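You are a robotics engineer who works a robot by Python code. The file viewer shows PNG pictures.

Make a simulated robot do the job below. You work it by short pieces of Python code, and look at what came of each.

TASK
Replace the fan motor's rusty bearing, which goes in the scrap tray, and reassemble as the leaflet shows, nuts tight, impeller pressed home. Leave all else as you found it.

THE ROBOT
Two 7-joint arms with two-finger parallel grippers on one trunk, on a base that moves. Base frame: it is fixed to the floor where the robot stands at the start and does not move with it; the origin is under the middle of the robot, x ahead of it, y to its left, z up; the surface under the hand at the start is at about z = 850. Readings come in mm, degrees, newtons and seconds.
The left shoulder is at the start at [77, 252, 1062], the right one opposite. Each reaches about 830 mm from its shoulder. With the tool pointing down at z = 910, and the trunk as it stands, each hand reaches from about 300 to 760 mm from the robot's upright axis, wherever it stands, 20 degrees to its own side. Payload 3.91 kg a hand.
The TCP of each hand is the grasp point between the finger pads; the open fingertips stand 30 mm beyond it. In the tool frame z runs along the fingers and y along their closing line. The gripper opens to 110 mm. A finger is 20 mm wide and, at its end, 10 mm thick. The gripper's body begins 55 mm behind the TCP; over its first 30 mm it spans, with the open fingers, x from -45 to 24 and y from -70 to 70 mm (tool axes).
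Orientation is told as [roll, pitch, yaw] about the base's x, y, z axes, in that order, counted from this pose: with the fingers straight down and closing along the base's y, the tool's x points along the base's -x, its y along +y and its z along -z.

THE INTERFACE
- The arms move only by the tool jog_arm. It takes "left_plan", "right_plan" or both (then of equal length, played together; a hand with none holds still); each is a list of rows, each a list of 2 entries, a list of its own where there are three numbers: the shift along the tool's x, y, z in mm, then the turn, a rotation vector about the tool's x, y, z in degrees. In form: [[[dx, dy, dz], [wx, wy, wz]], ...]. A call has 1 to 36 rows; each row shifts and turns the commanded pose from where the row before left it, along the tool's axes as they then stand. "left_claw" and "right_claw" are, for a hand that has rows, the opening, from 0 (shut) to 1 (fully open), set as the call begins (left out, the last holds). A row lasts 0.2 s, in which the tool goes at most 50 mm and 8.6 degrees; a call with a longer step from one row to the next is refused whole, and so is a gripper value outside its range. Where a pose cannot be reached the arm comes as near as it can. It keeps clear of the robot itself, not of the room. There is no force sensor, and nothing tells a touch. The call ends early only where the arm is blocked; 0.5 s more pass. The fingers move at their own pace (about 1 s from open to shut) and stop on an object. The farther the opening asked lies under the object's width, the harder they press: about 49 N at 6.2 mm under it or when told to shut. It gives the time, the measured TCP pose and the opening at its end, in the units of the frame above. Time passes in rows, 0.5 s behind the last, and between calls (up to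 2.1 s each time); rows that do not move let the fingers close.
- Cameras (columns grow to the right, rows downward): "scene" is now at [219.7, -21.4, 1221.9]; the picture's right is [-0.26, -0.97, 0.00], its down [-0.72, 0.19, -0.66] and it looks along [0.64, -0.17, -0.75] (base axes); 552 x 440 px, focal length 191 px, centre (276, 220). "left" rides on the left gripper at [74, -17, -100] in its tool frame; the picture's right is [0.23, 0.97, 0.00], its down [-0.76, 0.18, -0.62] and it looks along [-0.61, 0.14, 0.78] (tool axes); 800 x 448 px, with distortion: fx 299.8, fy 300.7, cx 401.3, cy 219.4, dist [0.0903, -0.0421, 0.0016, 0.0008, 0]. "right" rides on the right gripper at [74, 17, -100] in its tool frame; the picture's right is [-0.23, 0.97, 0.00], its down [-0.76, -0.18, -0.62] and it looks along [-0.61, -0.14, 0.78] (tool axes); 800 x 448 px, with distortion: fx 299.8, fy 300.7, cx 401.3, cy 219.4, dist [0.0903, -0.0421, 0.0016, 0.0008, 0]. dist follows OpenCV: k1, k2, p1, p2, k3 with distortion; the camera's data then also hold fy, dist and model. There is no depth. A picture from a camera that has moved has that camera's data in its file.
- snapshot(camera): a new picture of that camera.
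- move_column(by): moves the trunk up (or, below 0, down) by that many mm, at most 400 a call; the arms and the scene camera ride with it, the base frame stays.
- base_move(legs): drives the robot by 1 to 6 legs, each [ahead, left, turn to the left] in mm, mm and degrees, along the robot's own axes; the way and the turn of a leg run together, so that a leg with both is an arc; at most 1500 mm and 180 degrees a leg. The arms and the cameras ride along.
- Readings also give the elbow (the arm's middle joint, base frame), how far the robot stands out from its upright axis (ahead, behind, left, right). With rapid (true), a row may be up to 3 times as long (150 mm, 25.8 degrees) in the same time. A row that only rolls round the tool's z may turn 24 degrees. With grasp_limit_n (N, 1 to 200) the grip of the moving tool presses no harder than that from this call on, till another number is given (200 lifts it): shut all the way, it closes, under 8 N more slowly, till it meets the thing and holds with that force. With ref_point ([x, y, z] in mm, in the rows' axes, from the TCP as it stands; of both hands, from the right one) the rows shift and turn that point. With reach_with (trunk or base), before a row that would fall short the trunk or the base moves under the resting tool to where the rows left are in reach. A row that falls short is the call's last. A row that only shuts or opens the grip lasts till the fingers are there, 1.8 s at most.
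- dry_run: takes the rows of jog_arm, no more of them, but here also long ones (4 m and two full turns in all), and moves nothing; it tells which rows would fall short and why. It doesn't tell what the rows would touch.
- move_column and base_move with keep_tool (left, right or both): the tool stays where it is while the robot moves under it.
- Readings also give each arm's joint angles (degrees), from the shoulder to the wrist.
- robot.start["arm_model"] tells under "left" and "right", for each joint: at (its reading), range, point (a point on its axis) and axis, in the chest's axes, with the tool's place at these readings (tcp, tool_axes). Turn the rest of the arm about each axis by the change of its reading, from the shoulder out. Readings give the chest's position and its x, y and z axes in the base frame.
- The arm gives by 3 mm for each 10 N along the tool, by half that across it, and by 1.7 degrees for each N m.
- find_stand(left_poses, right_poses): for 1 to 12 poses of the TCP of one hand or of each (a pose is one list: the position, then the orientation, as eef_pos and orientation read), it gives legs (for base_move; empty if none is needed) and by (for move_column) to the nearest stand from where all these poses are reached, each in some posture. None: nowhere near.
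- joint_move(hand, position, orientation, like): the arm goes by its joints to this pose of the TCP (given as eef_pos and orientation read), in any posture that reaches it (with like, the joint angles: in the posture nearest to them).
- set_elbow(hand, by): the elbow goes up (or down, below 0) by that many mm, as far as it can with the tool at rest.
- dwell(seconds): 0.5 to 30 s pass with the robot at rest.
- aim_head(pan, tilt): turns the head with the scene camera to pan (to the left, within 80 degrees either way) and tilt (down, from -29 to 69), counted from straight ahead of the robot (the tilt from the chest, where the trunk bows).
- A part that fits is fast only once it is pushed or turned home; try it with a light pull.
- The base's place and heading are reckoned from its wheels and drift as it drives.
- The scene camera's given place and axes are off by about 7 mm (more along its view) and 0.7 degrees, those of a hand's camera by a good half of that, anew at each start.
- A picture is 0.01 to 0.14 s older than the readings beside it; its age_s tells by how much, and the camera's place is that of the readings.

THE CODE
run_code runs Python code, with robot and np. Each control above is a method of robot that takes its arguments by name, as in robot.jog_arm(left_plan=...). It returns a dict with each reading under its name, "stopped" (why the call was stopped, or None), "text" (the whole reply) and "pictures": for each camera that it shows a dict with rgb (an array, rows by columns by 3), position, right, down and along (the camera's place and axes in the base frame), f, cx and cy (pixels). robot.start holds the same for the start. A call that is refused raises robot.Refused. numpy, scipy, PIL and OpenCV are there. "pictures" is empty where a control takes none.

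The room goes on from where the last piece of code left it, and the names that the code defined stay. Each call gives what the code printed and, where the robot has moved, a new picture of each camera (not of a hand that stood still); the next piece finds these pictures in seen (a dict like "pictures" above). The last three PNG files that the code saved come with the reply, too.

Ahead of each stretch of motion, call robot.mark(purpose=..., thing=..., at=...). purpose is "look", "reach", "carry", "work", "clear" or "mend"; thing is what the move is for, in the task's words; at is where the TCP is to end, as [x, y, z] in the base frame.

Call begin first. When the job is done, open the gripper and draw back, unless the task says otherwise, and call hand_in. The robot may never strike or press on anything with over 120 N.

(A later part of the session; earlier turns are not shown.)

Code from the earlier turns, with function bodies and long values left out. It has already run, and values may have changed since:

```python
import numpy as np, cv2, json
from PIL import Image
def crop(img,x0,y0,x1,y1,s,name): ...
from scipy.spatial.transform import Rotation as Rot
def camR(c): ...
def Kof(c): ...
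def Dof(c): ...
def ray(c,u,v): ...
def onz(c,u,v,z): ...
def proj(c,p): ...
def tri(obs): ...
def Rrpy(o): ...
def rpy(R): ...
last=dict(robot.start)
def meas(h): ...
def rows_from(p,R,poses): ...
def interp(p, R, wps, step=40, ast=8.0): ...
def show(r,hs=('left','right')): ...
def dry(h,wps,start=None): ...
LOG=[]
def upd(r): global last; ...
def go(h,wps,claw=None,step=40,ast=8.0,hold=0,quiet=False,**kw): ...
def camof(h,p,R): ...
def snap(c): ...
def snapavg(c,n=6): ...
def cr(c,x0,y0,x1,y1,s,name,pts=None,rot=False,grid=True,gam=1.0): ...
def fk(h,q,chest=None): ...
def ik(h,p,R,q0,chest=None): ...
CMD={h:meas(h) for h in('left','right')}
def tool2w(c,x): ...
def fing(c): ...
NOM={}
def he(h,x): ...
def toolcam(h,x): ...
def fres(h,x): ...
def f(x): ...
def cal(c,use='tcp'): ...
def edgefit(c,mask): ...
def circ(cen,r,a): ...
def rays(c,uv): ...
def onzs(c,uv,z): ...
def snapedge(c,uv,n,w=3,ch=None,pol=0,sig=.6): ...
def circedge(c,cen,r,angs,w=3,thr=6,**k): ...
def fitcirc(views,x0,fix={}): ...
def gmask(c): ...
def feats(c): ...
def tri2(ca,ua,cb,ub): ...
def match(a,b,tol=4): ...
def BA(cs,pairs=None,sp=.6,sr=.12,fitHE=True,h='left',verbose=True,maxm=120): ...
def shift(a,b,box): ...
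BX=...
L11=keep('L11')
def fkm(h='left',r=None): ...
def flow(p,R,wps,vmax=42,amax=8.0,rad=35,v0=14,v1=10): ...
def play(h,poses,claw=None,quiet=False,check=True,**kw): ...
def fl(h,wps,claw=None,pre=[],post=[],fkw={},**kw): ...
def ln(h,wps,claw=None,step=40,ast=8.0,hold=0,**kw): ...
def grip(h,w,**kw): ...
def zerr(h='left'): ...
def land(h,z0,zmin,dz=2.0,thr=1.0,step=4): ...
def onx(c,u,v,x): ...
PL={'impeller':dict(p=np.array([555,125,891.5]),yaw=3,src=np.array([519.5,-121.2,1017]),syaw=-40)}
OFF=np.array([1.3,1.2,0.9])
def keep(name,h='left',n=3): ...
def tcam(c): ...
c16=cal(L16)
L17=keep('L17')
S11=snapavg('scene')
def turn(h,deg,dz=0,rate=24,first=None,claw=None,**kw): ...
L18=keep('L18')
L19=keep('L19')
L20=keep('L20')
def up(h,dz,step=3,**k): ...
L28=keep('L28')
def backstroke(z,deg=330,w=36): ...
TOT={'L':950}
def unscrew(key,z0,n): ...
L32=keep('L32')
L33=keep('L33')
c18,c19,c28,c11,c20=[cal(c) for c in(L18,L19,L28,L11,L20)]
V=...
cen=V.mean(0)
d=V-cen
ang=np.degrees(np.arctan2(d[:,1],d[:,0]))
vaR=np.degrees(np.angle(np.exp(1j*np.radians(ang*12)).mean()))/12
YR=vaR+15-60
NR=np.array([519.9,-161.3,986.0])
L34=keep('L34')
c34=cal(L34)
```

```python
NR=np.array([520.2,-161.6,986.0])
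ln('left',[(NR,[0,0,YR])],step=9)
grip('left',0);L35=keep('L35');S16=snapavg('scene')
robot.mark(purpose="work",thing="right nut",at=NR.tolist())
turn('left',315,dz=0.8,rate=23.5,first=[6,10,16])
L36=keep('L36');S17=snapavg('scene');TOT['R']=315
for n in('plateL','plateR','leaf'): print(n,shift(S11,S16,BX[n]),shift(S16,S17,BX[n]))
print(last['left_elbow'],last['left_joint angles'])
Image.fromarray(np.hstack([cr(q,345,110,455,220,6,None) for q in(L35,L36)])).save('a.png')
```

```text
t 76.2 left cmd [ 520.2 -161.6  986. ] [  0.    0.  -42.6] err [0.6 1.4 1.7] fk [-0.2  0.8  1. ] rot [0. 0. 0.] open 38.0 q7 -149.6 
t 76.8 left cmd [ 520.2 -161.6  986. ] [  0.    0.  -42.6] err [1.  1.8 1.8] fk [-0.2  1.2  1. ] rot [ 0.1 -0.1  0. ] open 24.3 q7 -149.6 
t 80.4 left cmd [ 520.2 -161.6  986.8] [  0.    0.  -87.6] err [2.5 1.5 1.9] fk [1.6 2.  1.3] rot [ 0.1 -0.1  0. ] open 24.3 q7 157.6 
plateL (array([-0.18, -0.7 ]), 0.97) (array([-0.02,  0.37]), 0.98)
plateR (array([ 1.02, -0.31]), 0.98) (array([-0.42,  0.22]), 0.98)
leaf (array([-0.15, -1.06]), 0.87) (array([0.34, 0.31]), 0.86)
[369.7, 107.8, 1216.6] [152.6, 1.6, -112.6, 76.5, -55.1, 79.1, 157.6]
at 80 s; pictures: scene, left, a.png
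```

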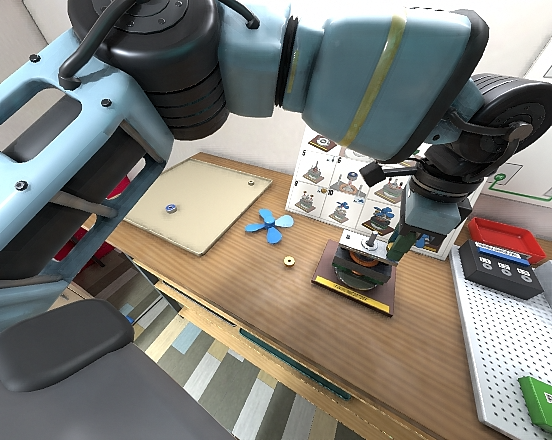

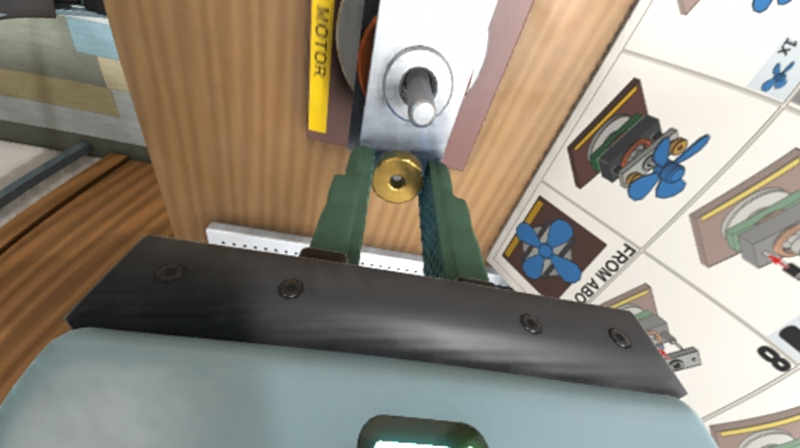

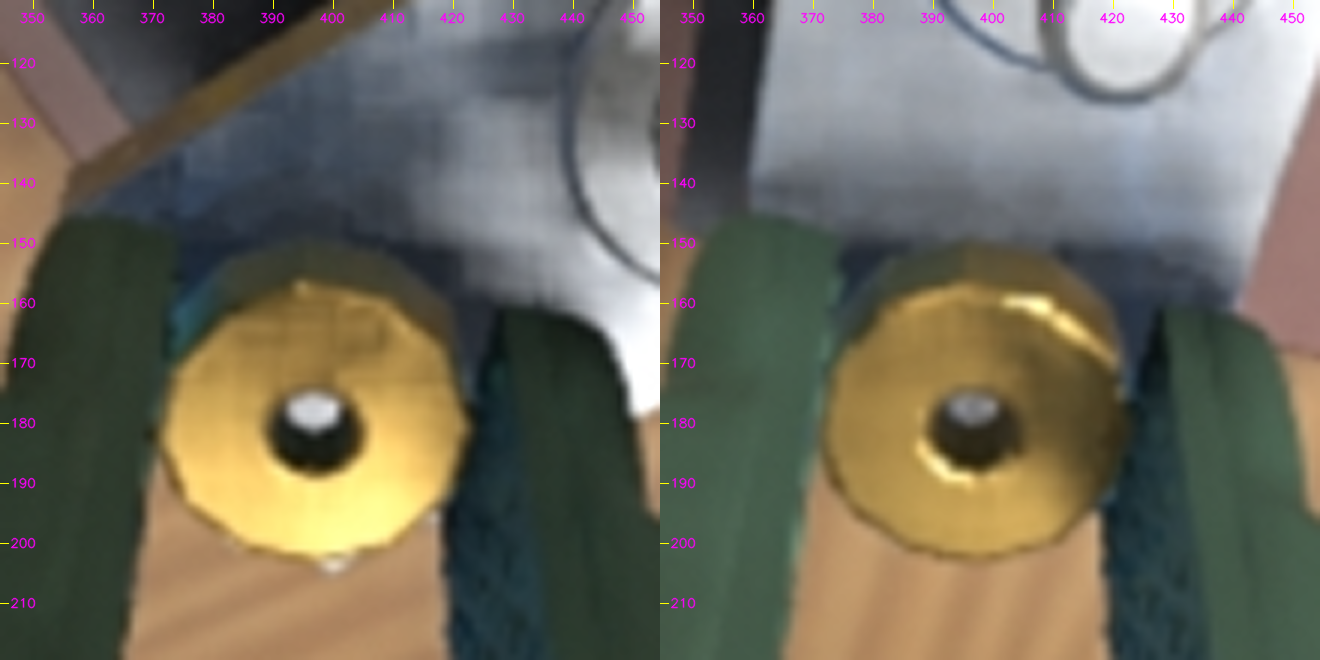

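```python
def stroke(key,z0,deg=330,tension=0.0,back=330,regrip=True):
    if regrip: backstroke(z0+TOT[key]/360*0.85,back)
    p,R=CMD['left'];n=int(np.ceil((deg-8)/23.5));angs=np.linspace(8,deg,n+1);zs=np.minimum(np.arange(1,n+2)*1.0,tension)+angs/360*.85
    play('left',[(p+[0,0,z],R@Rot.from_rotvec([0,0,-a],degrees=True).as_matrix()) for a,z in zip(angs,zs)])
    TOT[key]+=deg;c=keep('U%s%d'%(key,TOT[key]));print(TOT[key],'zerr',round(zerr(),1));return c
a=stroke('R',986,tension=.3);b=stroke('R',986,tension=.3);c=stroke('R',986,tension=2.8)
Image.fromarray(np.hstack([cr(q,355,110,445,220,5,None) for q in(a,b,c)])).save('a.png')
```

```text
t 85.0 left cmd [ 520.2 -161.6  986.7] [  0.    0.  -57.6] err [2.  2.8 3.1] fk [1.5 1.4 3. ] rot [-0.2 -0.1  0.2] open 23.0 q7 -164.2 
t 88.5 left cmd [ 520.2 -161.6  987.8] [  0.    0.  -87.6] err [1.9 1.7 2.4] fk [1.2 2.9 2. ] rot [ 0.2 -0.1  0.3] open 23.0 q7 158.1 
645 zerr 2.1
t 93.0 left cmd [ 520.2 -161.6  987.5] [  0.    0.  -57.6] err [1.1 1.4 4.1] fk [0.8 1.6 2.7] rot [-0.3 -0.3 -0.1] open 24.5 q7 -164.5 
t 96.4 left cmd [ 520.2 -161.6  988.6] [  0.    0.  -87.6] err [2.  1.2 2.6] fk [2.1 2.1 2.9] rot [0.  0.  0.1] open 24.5 q7 158.1 
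975 zerr 2.8
t 101.0 left cmd [ 520.2 -161.6  988.3] [  0.    0.  -57.6] err [0.5 2.3 2.2] fk [1.6 1.8 2.6] rot [-0.  -0.4 -0.1] open 24.4 q7 -164.4 
t 104.5 left cmd [ 520.2 -161.6  991.9] [  0.    0.  -87.6] err [1.9 1.4 0.8] fk [1.2 3.7 0.5] rot [ 0.1 -0.2  0. ] open 24.3 q7 158.2 
1305 zerr 0.6
at 104 s; pictures: scene, left, a.png
```

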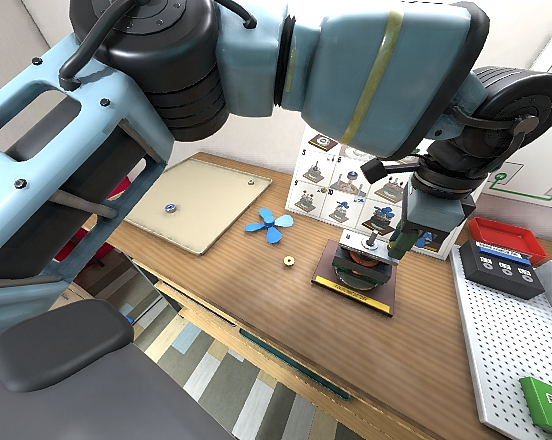

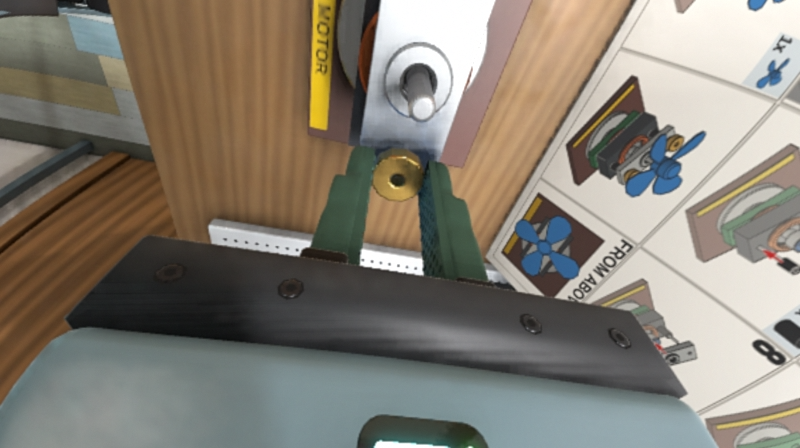

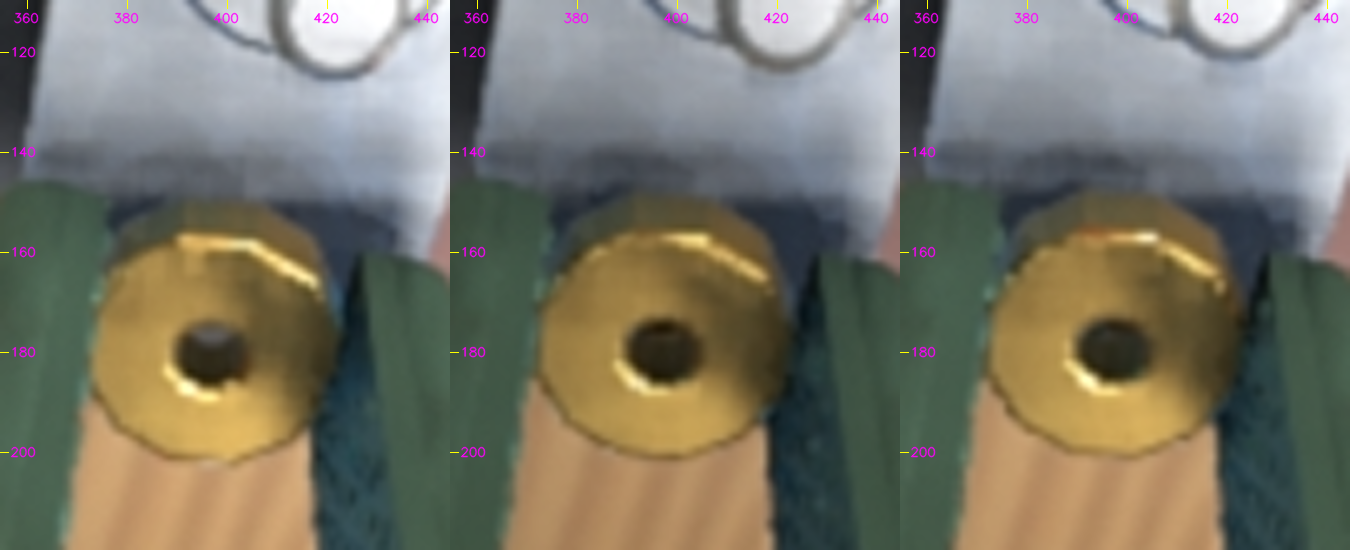

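```python
backstroke(986+1305/360*.85-1.2);b0=zerr();L37=keep('L37')
c=stroke('R',986,deg=190,tension=2.8,regrip=False);print(b0,zerr())
Image.fromarray(np.hstack([cr(q,355,110,445,220,6,None) for q in(L37,c)])).save('a.png')
```

```text
t 108.9 left cmd [ 520.2 -161.6  987.9] [  0.    0.  -57.6] err [1.1 2.5 5.4] fk [2.1 2.6 4.3] rot [-0.  -0.4  0.3] open 23.1 q7 -163.9 
t 111.2 left cmd [ 520.2 -161.6  991.1] [  0.    0.  132.4] err [2.7 1.3 4.9] fk [1.8 0.6 3.6] rot [0.  0.  0.4] open 23.1 q7 23.6 
1495 zerr 4.0
4.639963648727644 3.9709650412326027
at 111 s; pictures: scene, left, a.png
```

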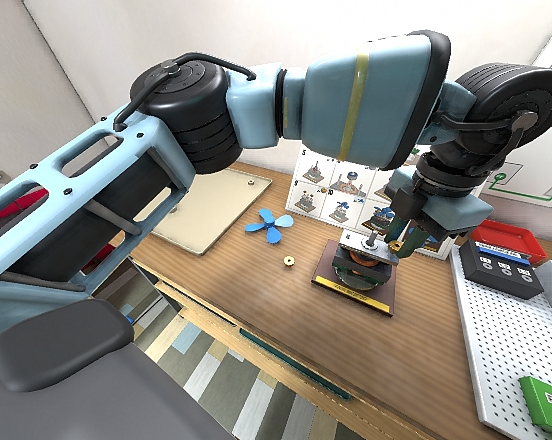

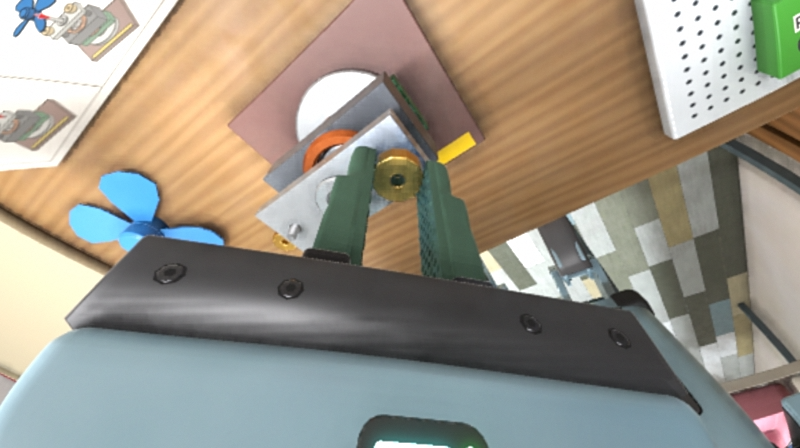

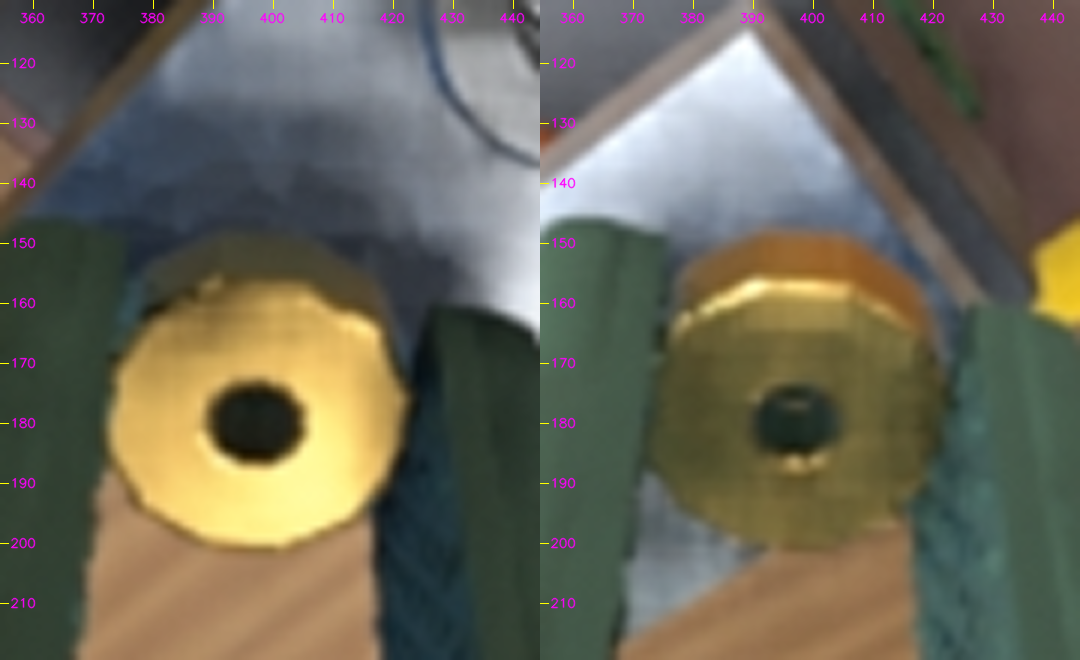

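```python
for q in LOG[-22:]:
    print(q['clock'],q['left_eef_pos'],fkm('left',q)[0].round(1),q['left_orientation'][2],q['left_opening'],q['chest position'],round(q['chest axes'][0][2],4))
up('left',4,step=2)
L38=keep('L38');print(shift(c,L38,(370,105,420,140)),shift(c,L38,(380,160,415,200)))
```

```text
69.7 [471.1, 20.8, 882.8] [470.4  21.2 883.5] 130.1 22.9 [59.0, -128.0, 1075.8] -0.5309
70.4 [471.1, 20.7, 882.6] [470.4  21.3 883.8] 130.1 38.0 [59.5, -128.0, 1075.7] -0.5313
75.4 [520.1, -159.6, 1005.8] [ 519.6 -160.  1005.2] -42.7 38.0 [59.6, -129.0, 1070.5] -0.5357
76.2 [520.8, -160.2, 987.7] [ 520.  -160.8  987. ] -42.6 38.0 [59.7, -129.0, 1070.4] -0.5358
76.8 [521.2, -159.8, 987.8] [ 520.  -160.4  987. ] -42.6 24.3 [59.8, -128.9, 1070.4] -0.5358
80.4 [522.7, -160.1, 988.7] [ 521.8 -159.6  988.1] -87.6 24.3 [60.6, -128.2, 1072.3] -0.5338
81.2 [521.8, -162.0, 988.6] [ 521.5 -161.1  987.9] -87.5 35.3 [60.6, -128.5, 1072.3] -0.5338
84.5 [519.8, -159.7, 988.6] [ 520.6 -160.7  989. ] -57.9 35.3 [60.4, -128.9, 1073.3] -0.5331
85.0 [522.2, -158.8, 989.8] [ 521.7 -160.2  989.7] -57.4 23.0 [60.7, -128.7, 1073.3] -0.5334
88.5 [522.1, -159.9, 990.2] [ 521.4 -158.7  989.8] -87.3 23.0 [60.7, -127.3, 1072.3] -0.5343
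89.2 [519.6, -160.5, 990.1] [ 520.  -159.6  990. ] -87.6 35.9 [60.2, -127.5, 1072.4] -0.5339
92.5 [519.5, -160.6, 990.5] [ 519.9 -160.5  990.3] -57.7 35.9 [59.4, -128.6, 1074.8] -0.5316
93.0 [521.3, -160.2, 991.6] [ 521.  -160.   990.2] -57.7 24.5 [59.8, -128.4, 1074.8] -0.5319
96.4 [522.2, -160.4, 991.2] [ 522.3 -159.5  991.5] -87.5 24.5 [61.2, -128.0, 1072.2] -0.5343
97.2 [521.1, -159.7, 992.7] [ 521.4 -159.5  992. ] -87.4 36.7 [60.9, -128.1, 1072.2] -0.5341
100.4 [520.9, -160.5, 991.9] [ 521.1 -160.4  991. ] -57.7 36.7 [60.8, -128.1, 1072.5] -0.5338
101.0 [520.7, -159.3, 990.5] [ 521.8 -159.8  990.9] -57.7 24.4 [61.0, -128.0, 1072.5] -0.5339
104.5 [522.1, -160.2, 992.7] [ 521.4 -157.9  992.3] -87.6 24.3 [60.8, -126.4, 1071.3] -0.5356
105.2 [522.1, -161.0, 991.3] [ 520.6 -158.9  991.5] -87.4 36.2 [60.4, -126.5, 1071.3] -0.5352
108.4 [520.7, -160.9, 991.8] [ 520.6 -160.1  992. ] -57.9 36.2 [61.7, -127.8, 1069.9] -0.5361
108.9 [521.3, -159.1, 993.3] [ 522.3 -159.   992.2] -57.3 23.1 [62.0, -127.6, 1069.9] -0.5363
111.2 [522.9, -160.3, 996.0] [ 522.  -161.   994.7] 132.8 23.1 [61.2, -128.2, 1070.3] -0.5346
t 112.1 left cmd [ 520.2 -161.6  995.1] [  0.    0.  132.4] err [1.7 1.1 4.6] fk [1.6 1.1 2.5] rot [-0.  -0.1  0.1] open 23.1 q7 23.4 
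(array([ 0.4 , -3.49]), 0.99) (array([ 0.13, -0.03]), 0.99)
at 112 s; pictures: scene, left
```

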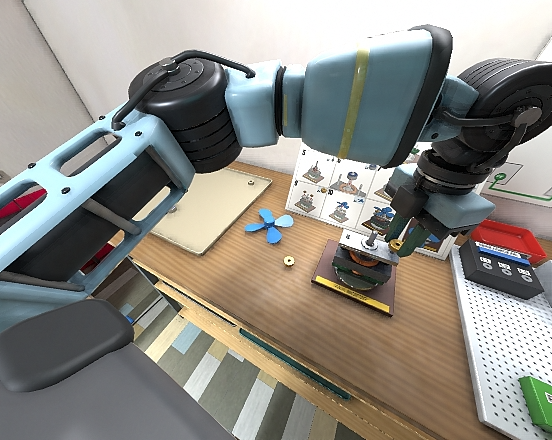

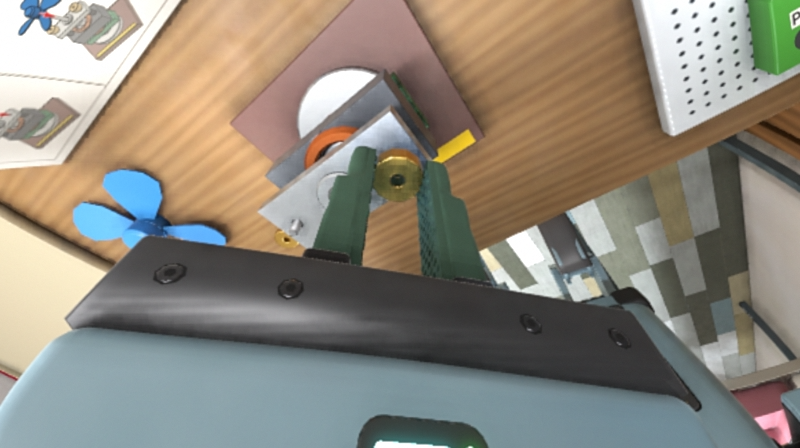

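```python
def est(h='left',c=None):
    c=c or snap(h);m=meas(h);k=fkm(h)
    pc=c['position']-m[1]@NOM[h][0]
    return (m[0]+k[0]+pc)/3-(OFF if h=='left' else 0)
def sync(h='left',gain=.8,dead=.7):
    d=est(h)-CMD[h][0];u=np.where(np.abs(d)>dead,d*gain,0)
    CMD[h]=(CMD[h][0]+u,CMD[h][1]);print('sync',d.round(1),'->',u.round(1))
sync()
PL['nutR']=dict(p=np.array([415,20,882.5]),yaw=130,src=np.array([520.2,-161.6,990.5]))
robot.mark(purpose="carry",thing="right nut",at=[415,20,882])
fl('left',[([520.2,-161.6,1035],[0,0,132],15),([430,-10,1025],[0,0,131],60),([415,20,925],[0,0,130],20),([415,20,887],[0,0,130])],pre=[([520.2,-161.6,1004],[0,0,132.4],8)])
sync()
zl=land('left',882,876,dz=2.0)
L39=keep('L39')
```

```text
sync [-0.1 -0.4  2.6] -> [0.  0.  2.1]
t 114.6 left cmd [415.  20. 887.] [  0.   0. 130.] err [1.9 2.1 1.1] fk [3.1 1.2 0.2] rot [-0.  -0.1  0.2] open 23.1 q7 32.1 
sync [ 1.   0.  -0.7] -> [0.8 0.  0. ]
t 115.1 left cmd [415.8  20.  882. ] [  0.   0. 130.] err [0.9 1.  4.1] fk [1.8 1.1 2.5] rot [ 0.1 -0.2  0.2] open 23.1 q7 32.2 
landed 884.5551636928333
at 115 s; pictures: scene, left
```

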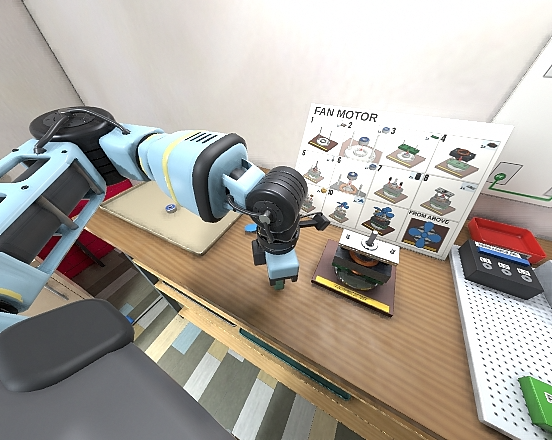

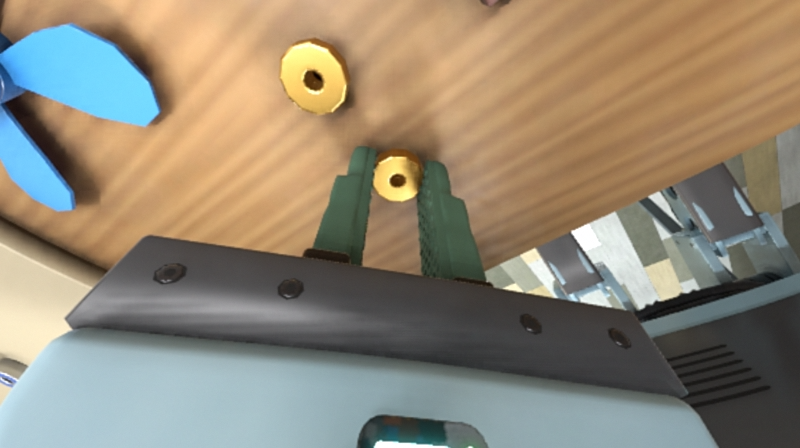

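```python
PL['nutR']['p']=np.array([415.8,20,883.8])
robot.mark(purpose="clear",thing="right nut",at=[416,20,930])
ln('left',[([415.8,20,883.8],[0,0,130])],claw=40,hold=1,check=False)
L40=keep('L40')
def vdrop(c,top,u,v):
    o,d=ray(c,u,v);t=(top[:2]-o[:2])@d[:2]/(d[:2]@d[:2]);return o+t*d
print('bracket bottom',vdrop(c16,onz(c16,391.3,121.3,952.3),391.8,113.5))
a=cr(L17,340,60,460,180,6,None,gam=.7);b=cr(L20,330,80,460,200,6,None,gam=.7);Image.fromarray(np.hstack([a,b])).save('a.png')
cr(L18,200,0,500,170,4.5,'b.png',gam=.7)
```

```text
t 115.6 left cmd [415.8  20.  883.8] [  0.   0. 130.] err [-0.6  0.2  2. ] fk [0.7 1.3 0.3] rot [ 0.1 -0.2  0.2] open 40.1 q7 32.4 
bracket bottom [495.7  -70.97 942.49]
at 116 s; pictures: scene, left, a.png, b.png
```

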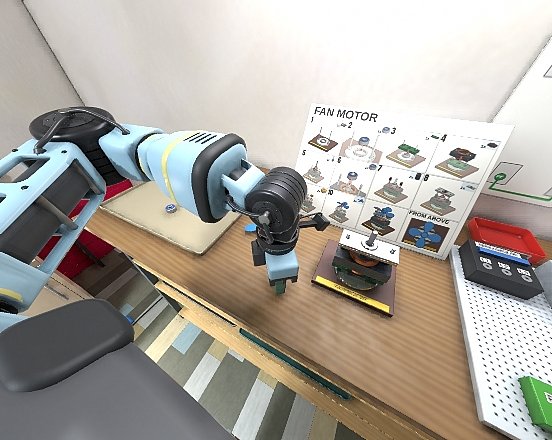

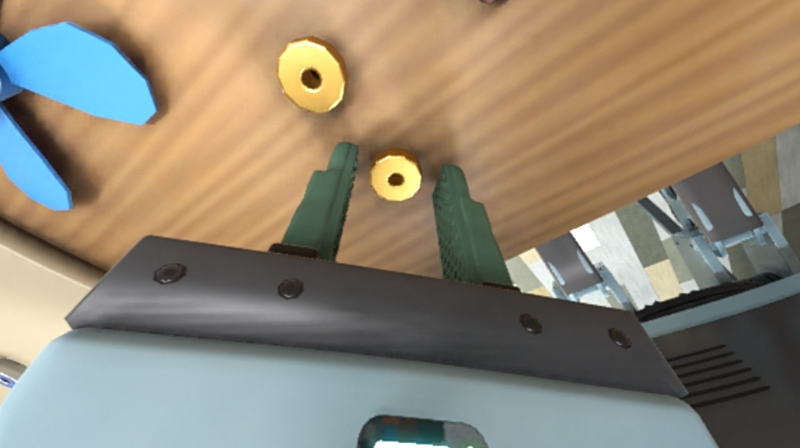

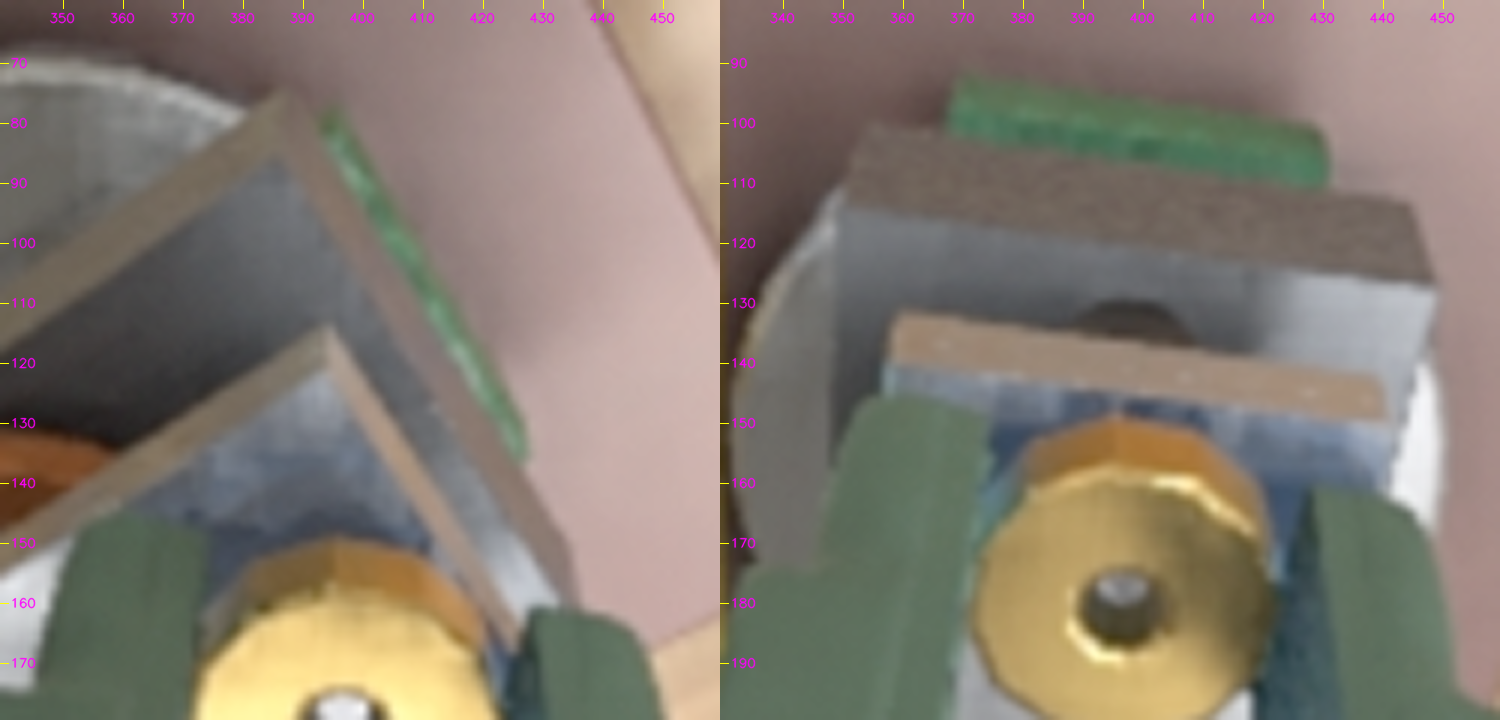

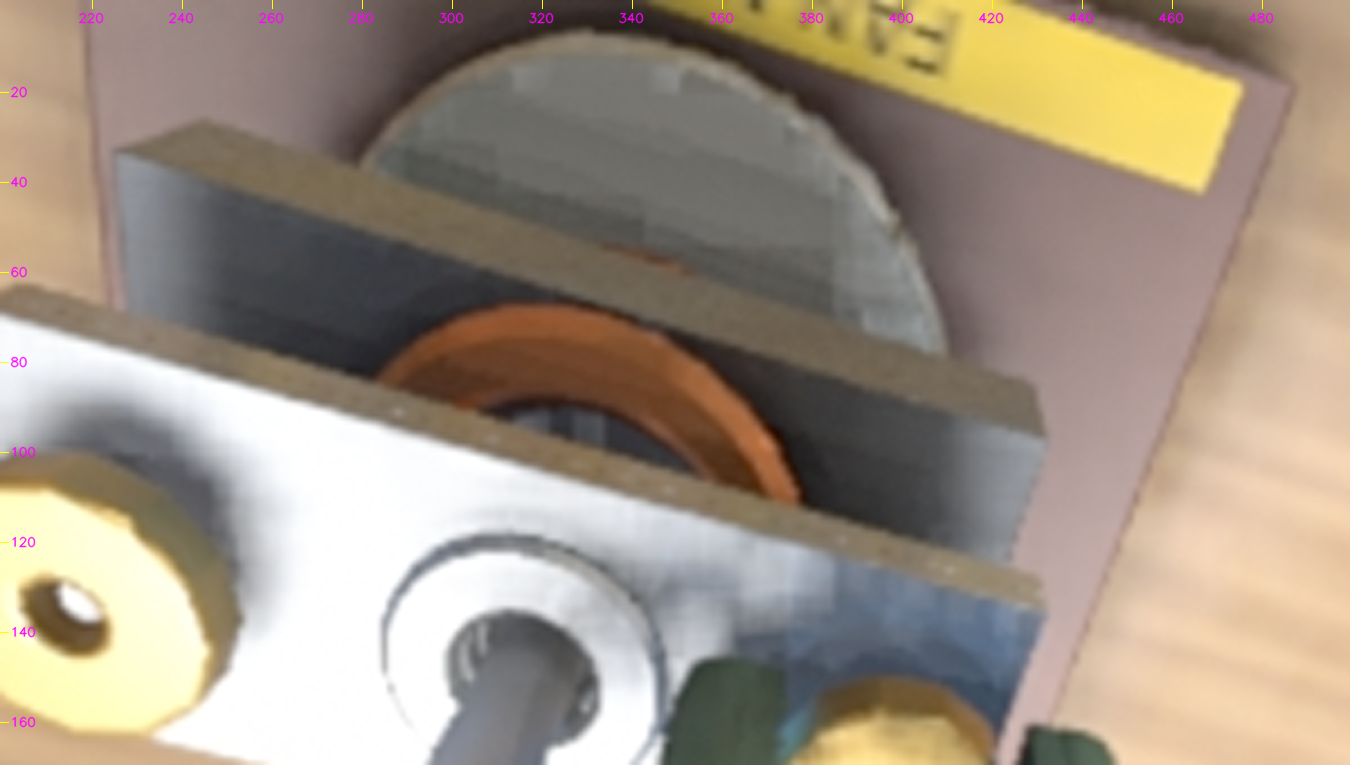

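```python
c17=cal(L17)
st,e=tri([(c18,432,96.3),(c20,349.3,113.5),(c17,386.3,85.3)]);print('stator top FL',st,e,'bottom',vdrop(c18,st,429.3,85),vdrop(c20,st,354.5,100.3))
print('stator BL',onz(c20,448.7,127,st[2]),'FR',onz(c18,225.3,33.7,st[2]))
print('green',tri([(c20,367.5,98.5),(c17,393.5,81)]))
MC0=np.array([518.5,-121.5]);MY=2.1
robot.mark(purpose="reach",thing="top bracket",at=[518.5,-121.5,971])
fl('left',[([415.8,20,935],[0,0,128],20),([450,-20,1035],[0,0,112],50),([518.5,-121.5,1035],[0,0,92.1],25),([518.5,-121.5,995],[0,0,92.1])],claw=58)
sync()
L41=keep('L41');c41=cal(L41)
def rect(cen,yaw,w,l,z):
    R=Rot.from_euler('z',yaw,degrees=True).as_matrix()[:2,:2]
    q=np.array([[-w/2,-l/2],[w/2,-l/2],[w/2,l/2],[-w/2,l/2],[-w/2,-l/2]])
    q=np.vstack([np.linspace(q[i],q[i+1],12,endpoint=False) for i in range(4)])
    return np.c_[q@R.T+cen[:2],np.full(len(q),z)]
cr(L41,300,30,500,260,5.5,'a.png',pts=proj(c41,rect(MC0,MY,41,102,952.3)))
```

```text
stator top FL [488.17 -71.59 919.76] [array([ 0.2, -0. ]), array([0.3, 0.3]), array([-0.1, -0.3])] bottom [488.23 -71.67 899.06] [488.2  -71.6  896.94]
stator BL [544.6  -69.52 919.76] FR [ 492.53 -173.52  919.76]
green (array([495.38, -72.35, 886.96]), [array([-0. , -0.1]), array([-0. ,  0.1])])
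t 118.0 left cmd [ 518.5 -121.5  995. ] [ 0.   0.  92.1] err [ 1.8 -0.4  3.3] fk [2.1 0.2 0.7] rot [0.  0.  0.3] open 57.8 q7 -16.3 
sync [ 0.5 -1.4  0.9] -> [ 0.  -1.1  0.7]
at 118 s; pictures: scene, left, a.png
```

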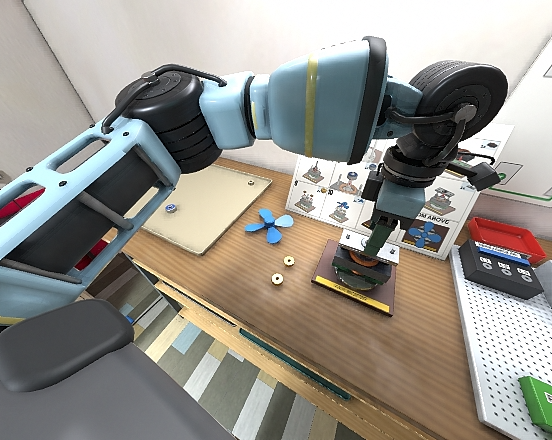

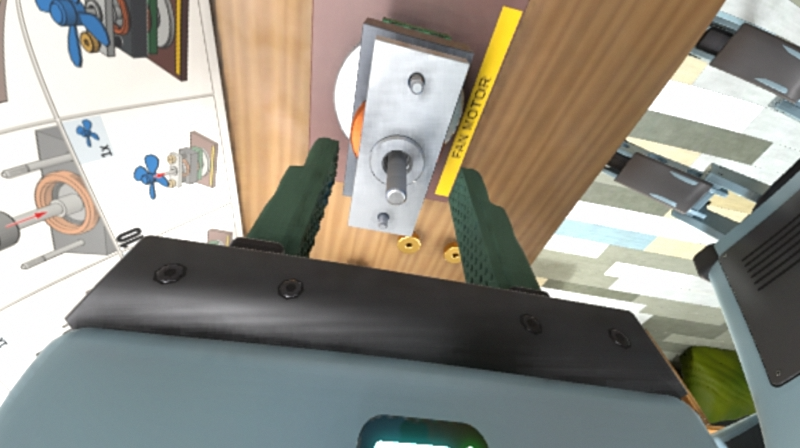

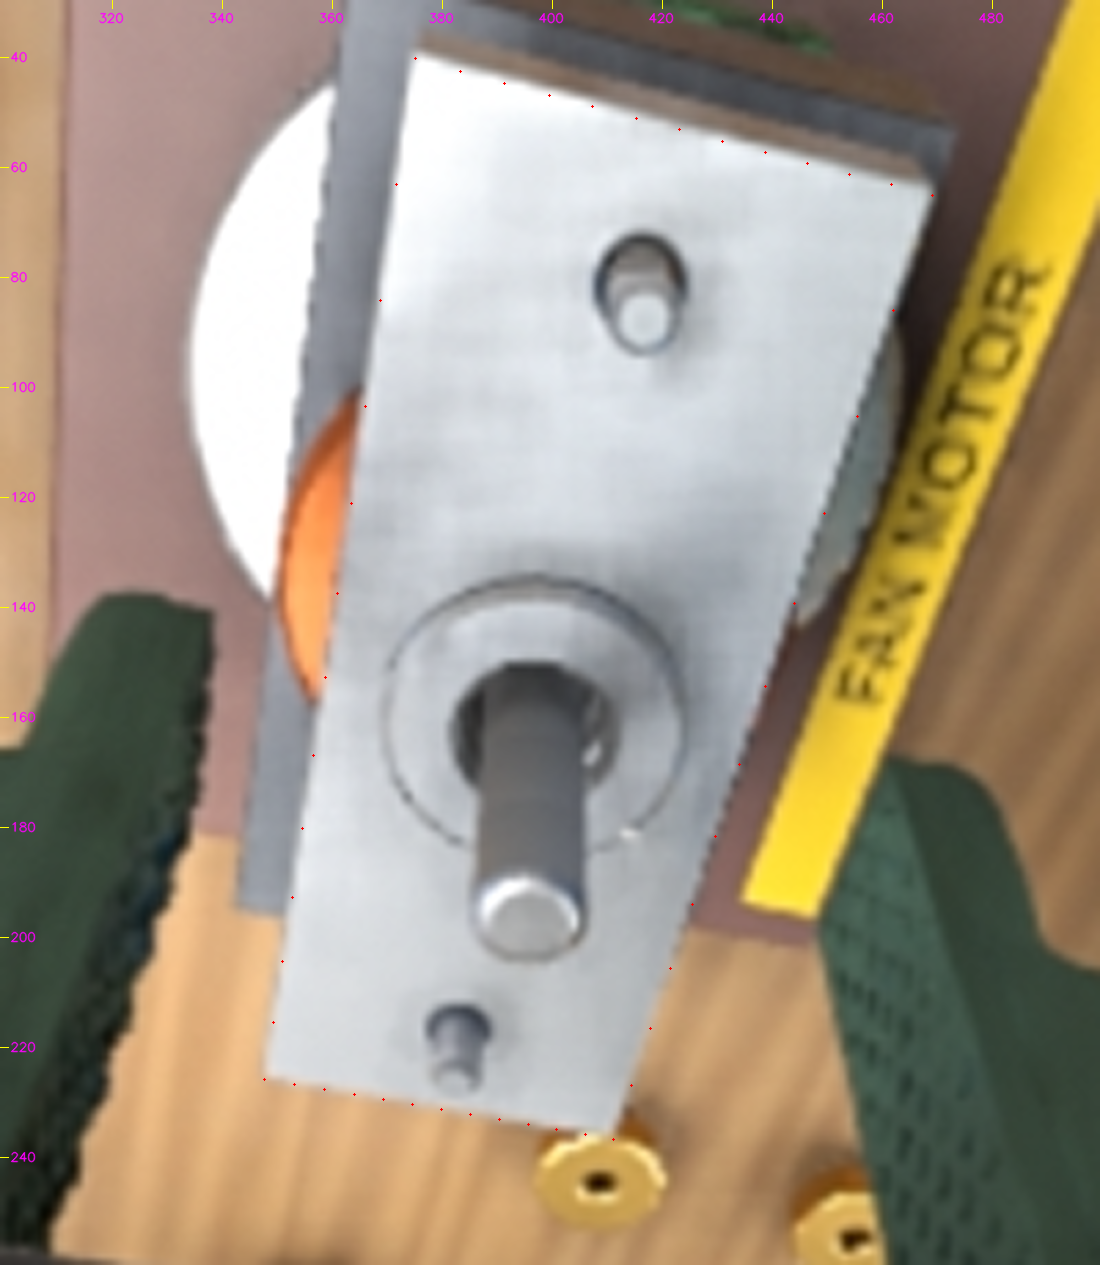

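```python
BR=np.array([518.8,-121.7,971.5])
ln('left',[(BR,[0,0,92.1])],step=12,claw=54)
L42=keep('L42')
grip('left',0);L43=keep('L43')
robot.mark(purpose="carry",thing="top bracket",at=[518.8,-121.7,1030])
up('left',14,step=3.5)
L44=keep('L44');S18=snapavg('scene')
cr(S18,310,190,430,320,8,'a.png',gam=.8)
Image.fromarray(np.hstack([cr(q,330,40,490,260,4.5,None) for q in(L43,L44)])).save('b.png')
```

```text
t 119.0 left cmd [ 518.8 -121.7  971.5] [ 0.   0.  92.1] err [0.8 1.5 1.2] fk [ 1.3  1.  -0.7] rot [0.  0.  0.3] open 54.2 q7 -15.4 
t 119.9 left cmd [ 518.8 -121.7  971.5] [ 0.   0.  92.1] err [0.9 1.5 1.5] fk [1.3 0.9 0.1] rot [ 0.1 -0.1  0.3] open 41.5 q7 -15.4 
t 121.0 left cmd [ 518.8 -121.7  985.5] [ 0.   0.  92.1] err [0.4 1.  0.7] fk [ 1.3  1.7 -0.7] rot [ 0.  -0.2  0.3] open 41.5 q7 -15.5
at 121 s; pictures: scene, left, a.png, b.png
```

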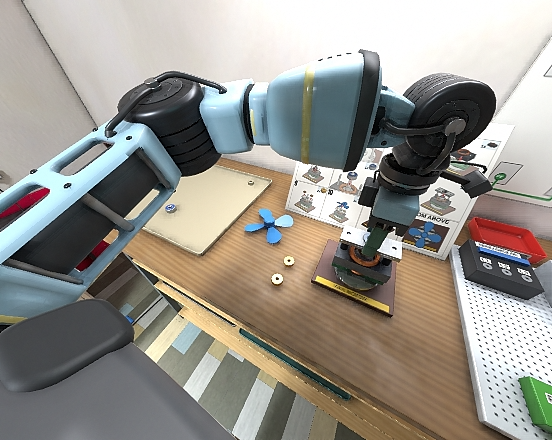

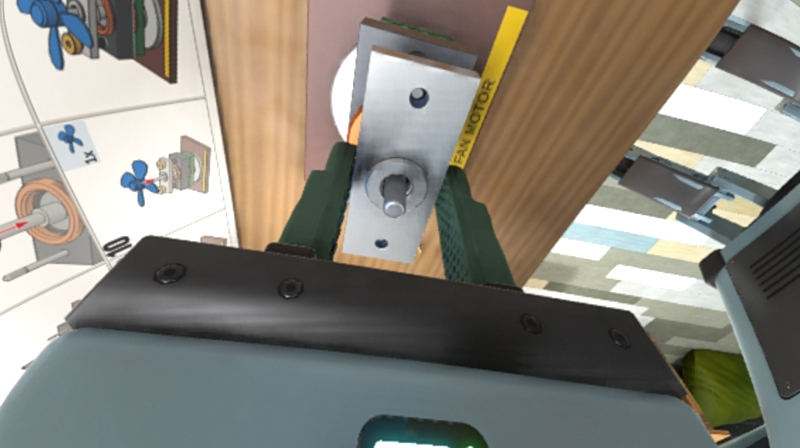

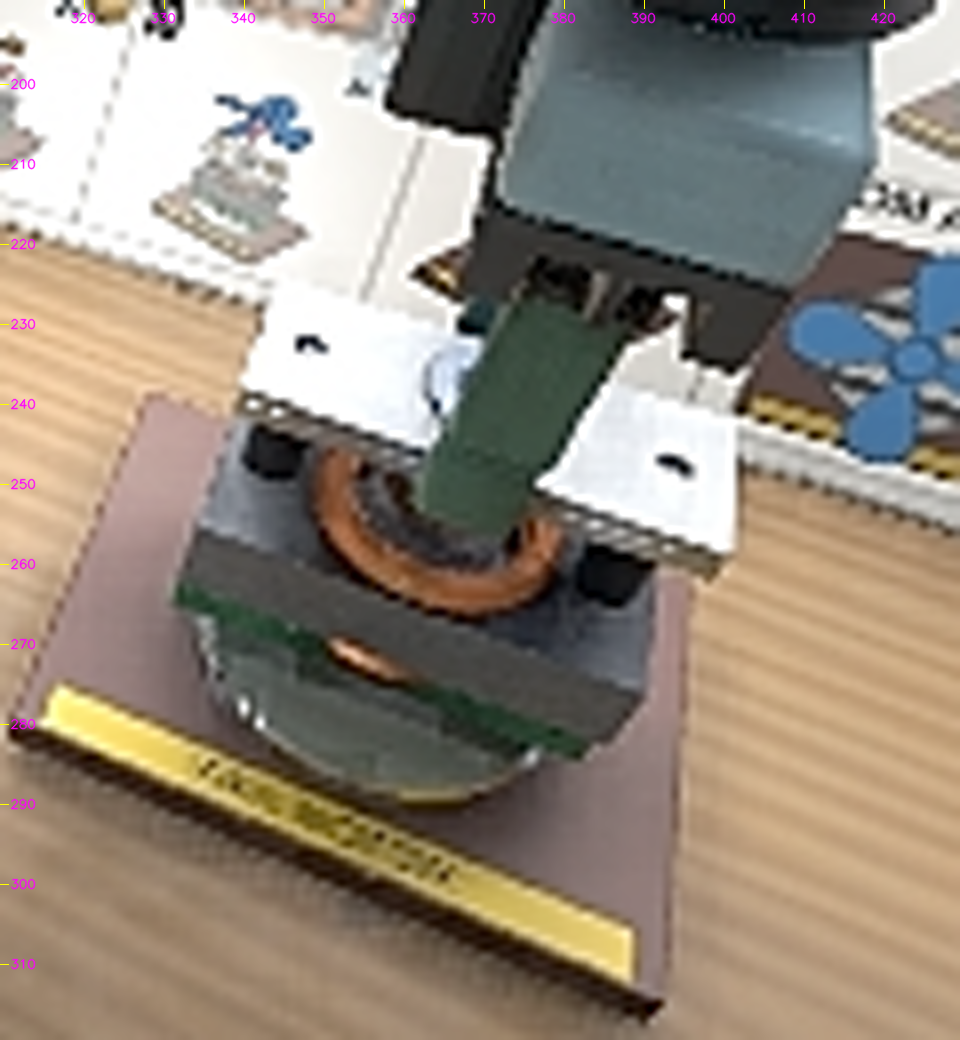

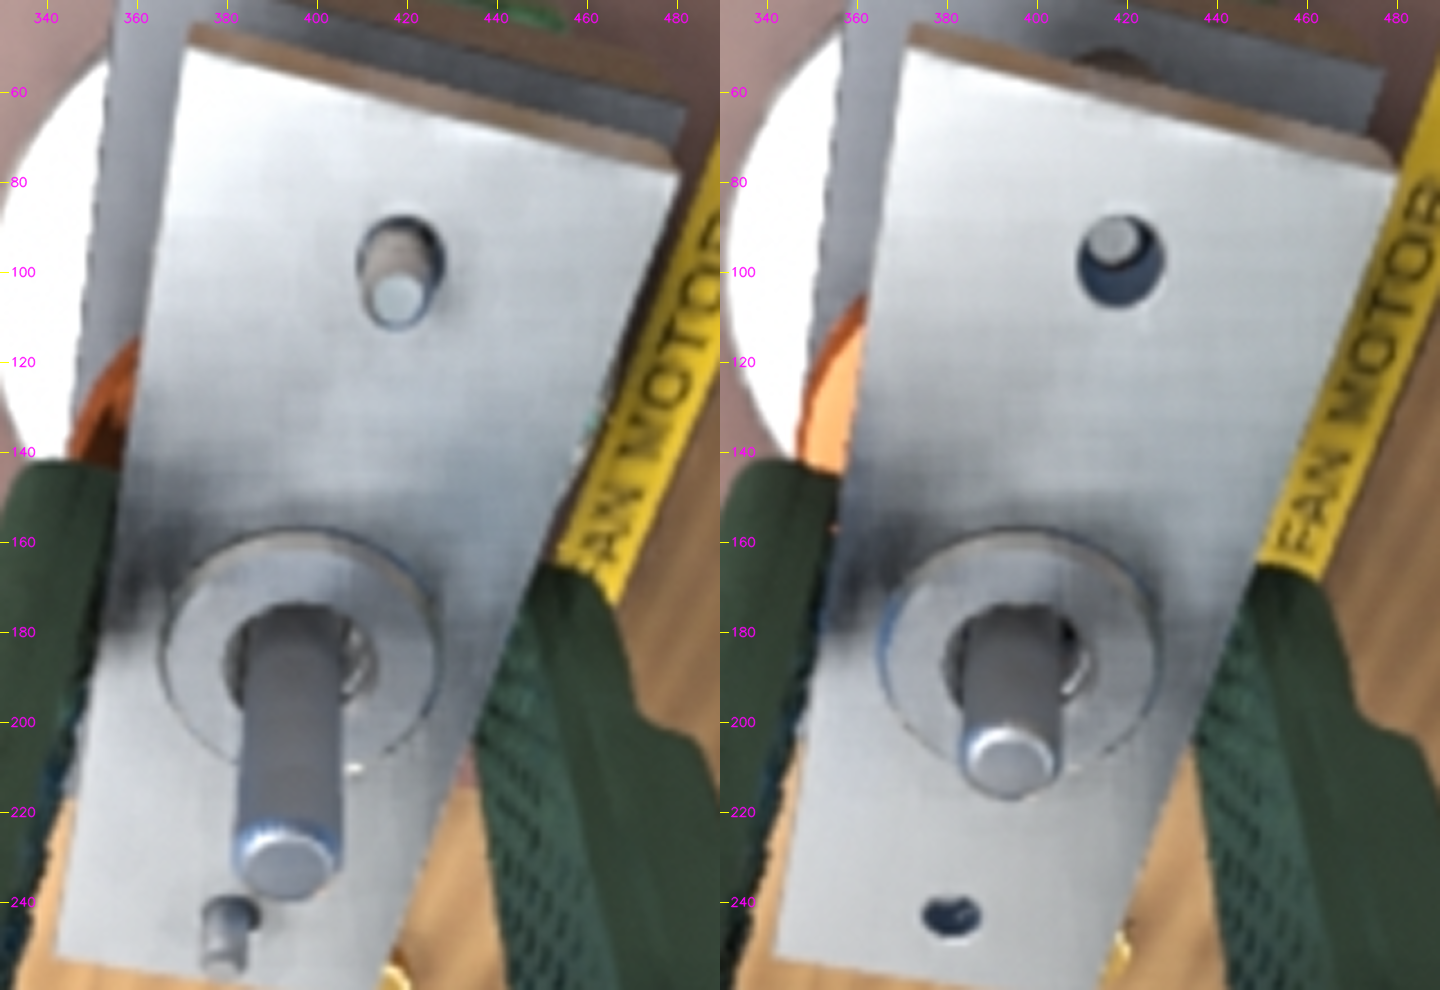

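```python
up('left',46,step=10)
L45=keep('L45')
robot.mark(purpose="carry",thing="top bracket",at=[420,125,880])
fl('left',[([518.8,-121.7,1040],[0,0,92.1],8),([440,60,1035],[0,0,92.1],60),([420,125,940],[0,0,92.1],25),([420,125,895],[0,0,92.1])])
sync()
L46=keep('L46');S19=snapavg('scene',6)
cr(S19,320,215,420,305,11,'a.png',gam=.8)
cr(S19,205,235,295,305,11,'b.png',gam=.8)
```

```text
t 122.4 left cmd [ 518.8 -121.7 1031.5] [ 0.   0.  92.1] err [-0.1  2.7  1.9] fk [0.2 2.2 1. ] rot [0.1 0.1 0.3] open 41.5 q7 -17.1 
t 125.1 left cmd [420. 125. 895.] [ 0.   0.  92.1] err [-1.8  1.4  0.5] fk [-0.6  1.1  1.2] rot [0.1 0.  0.3] open 41.5 q7 -21.2 
sync [-2.9  0.1 -0.2] -> [-2.3  0.   0. ]
at 125 s; pictures: scene, left, a.png, b.png
```

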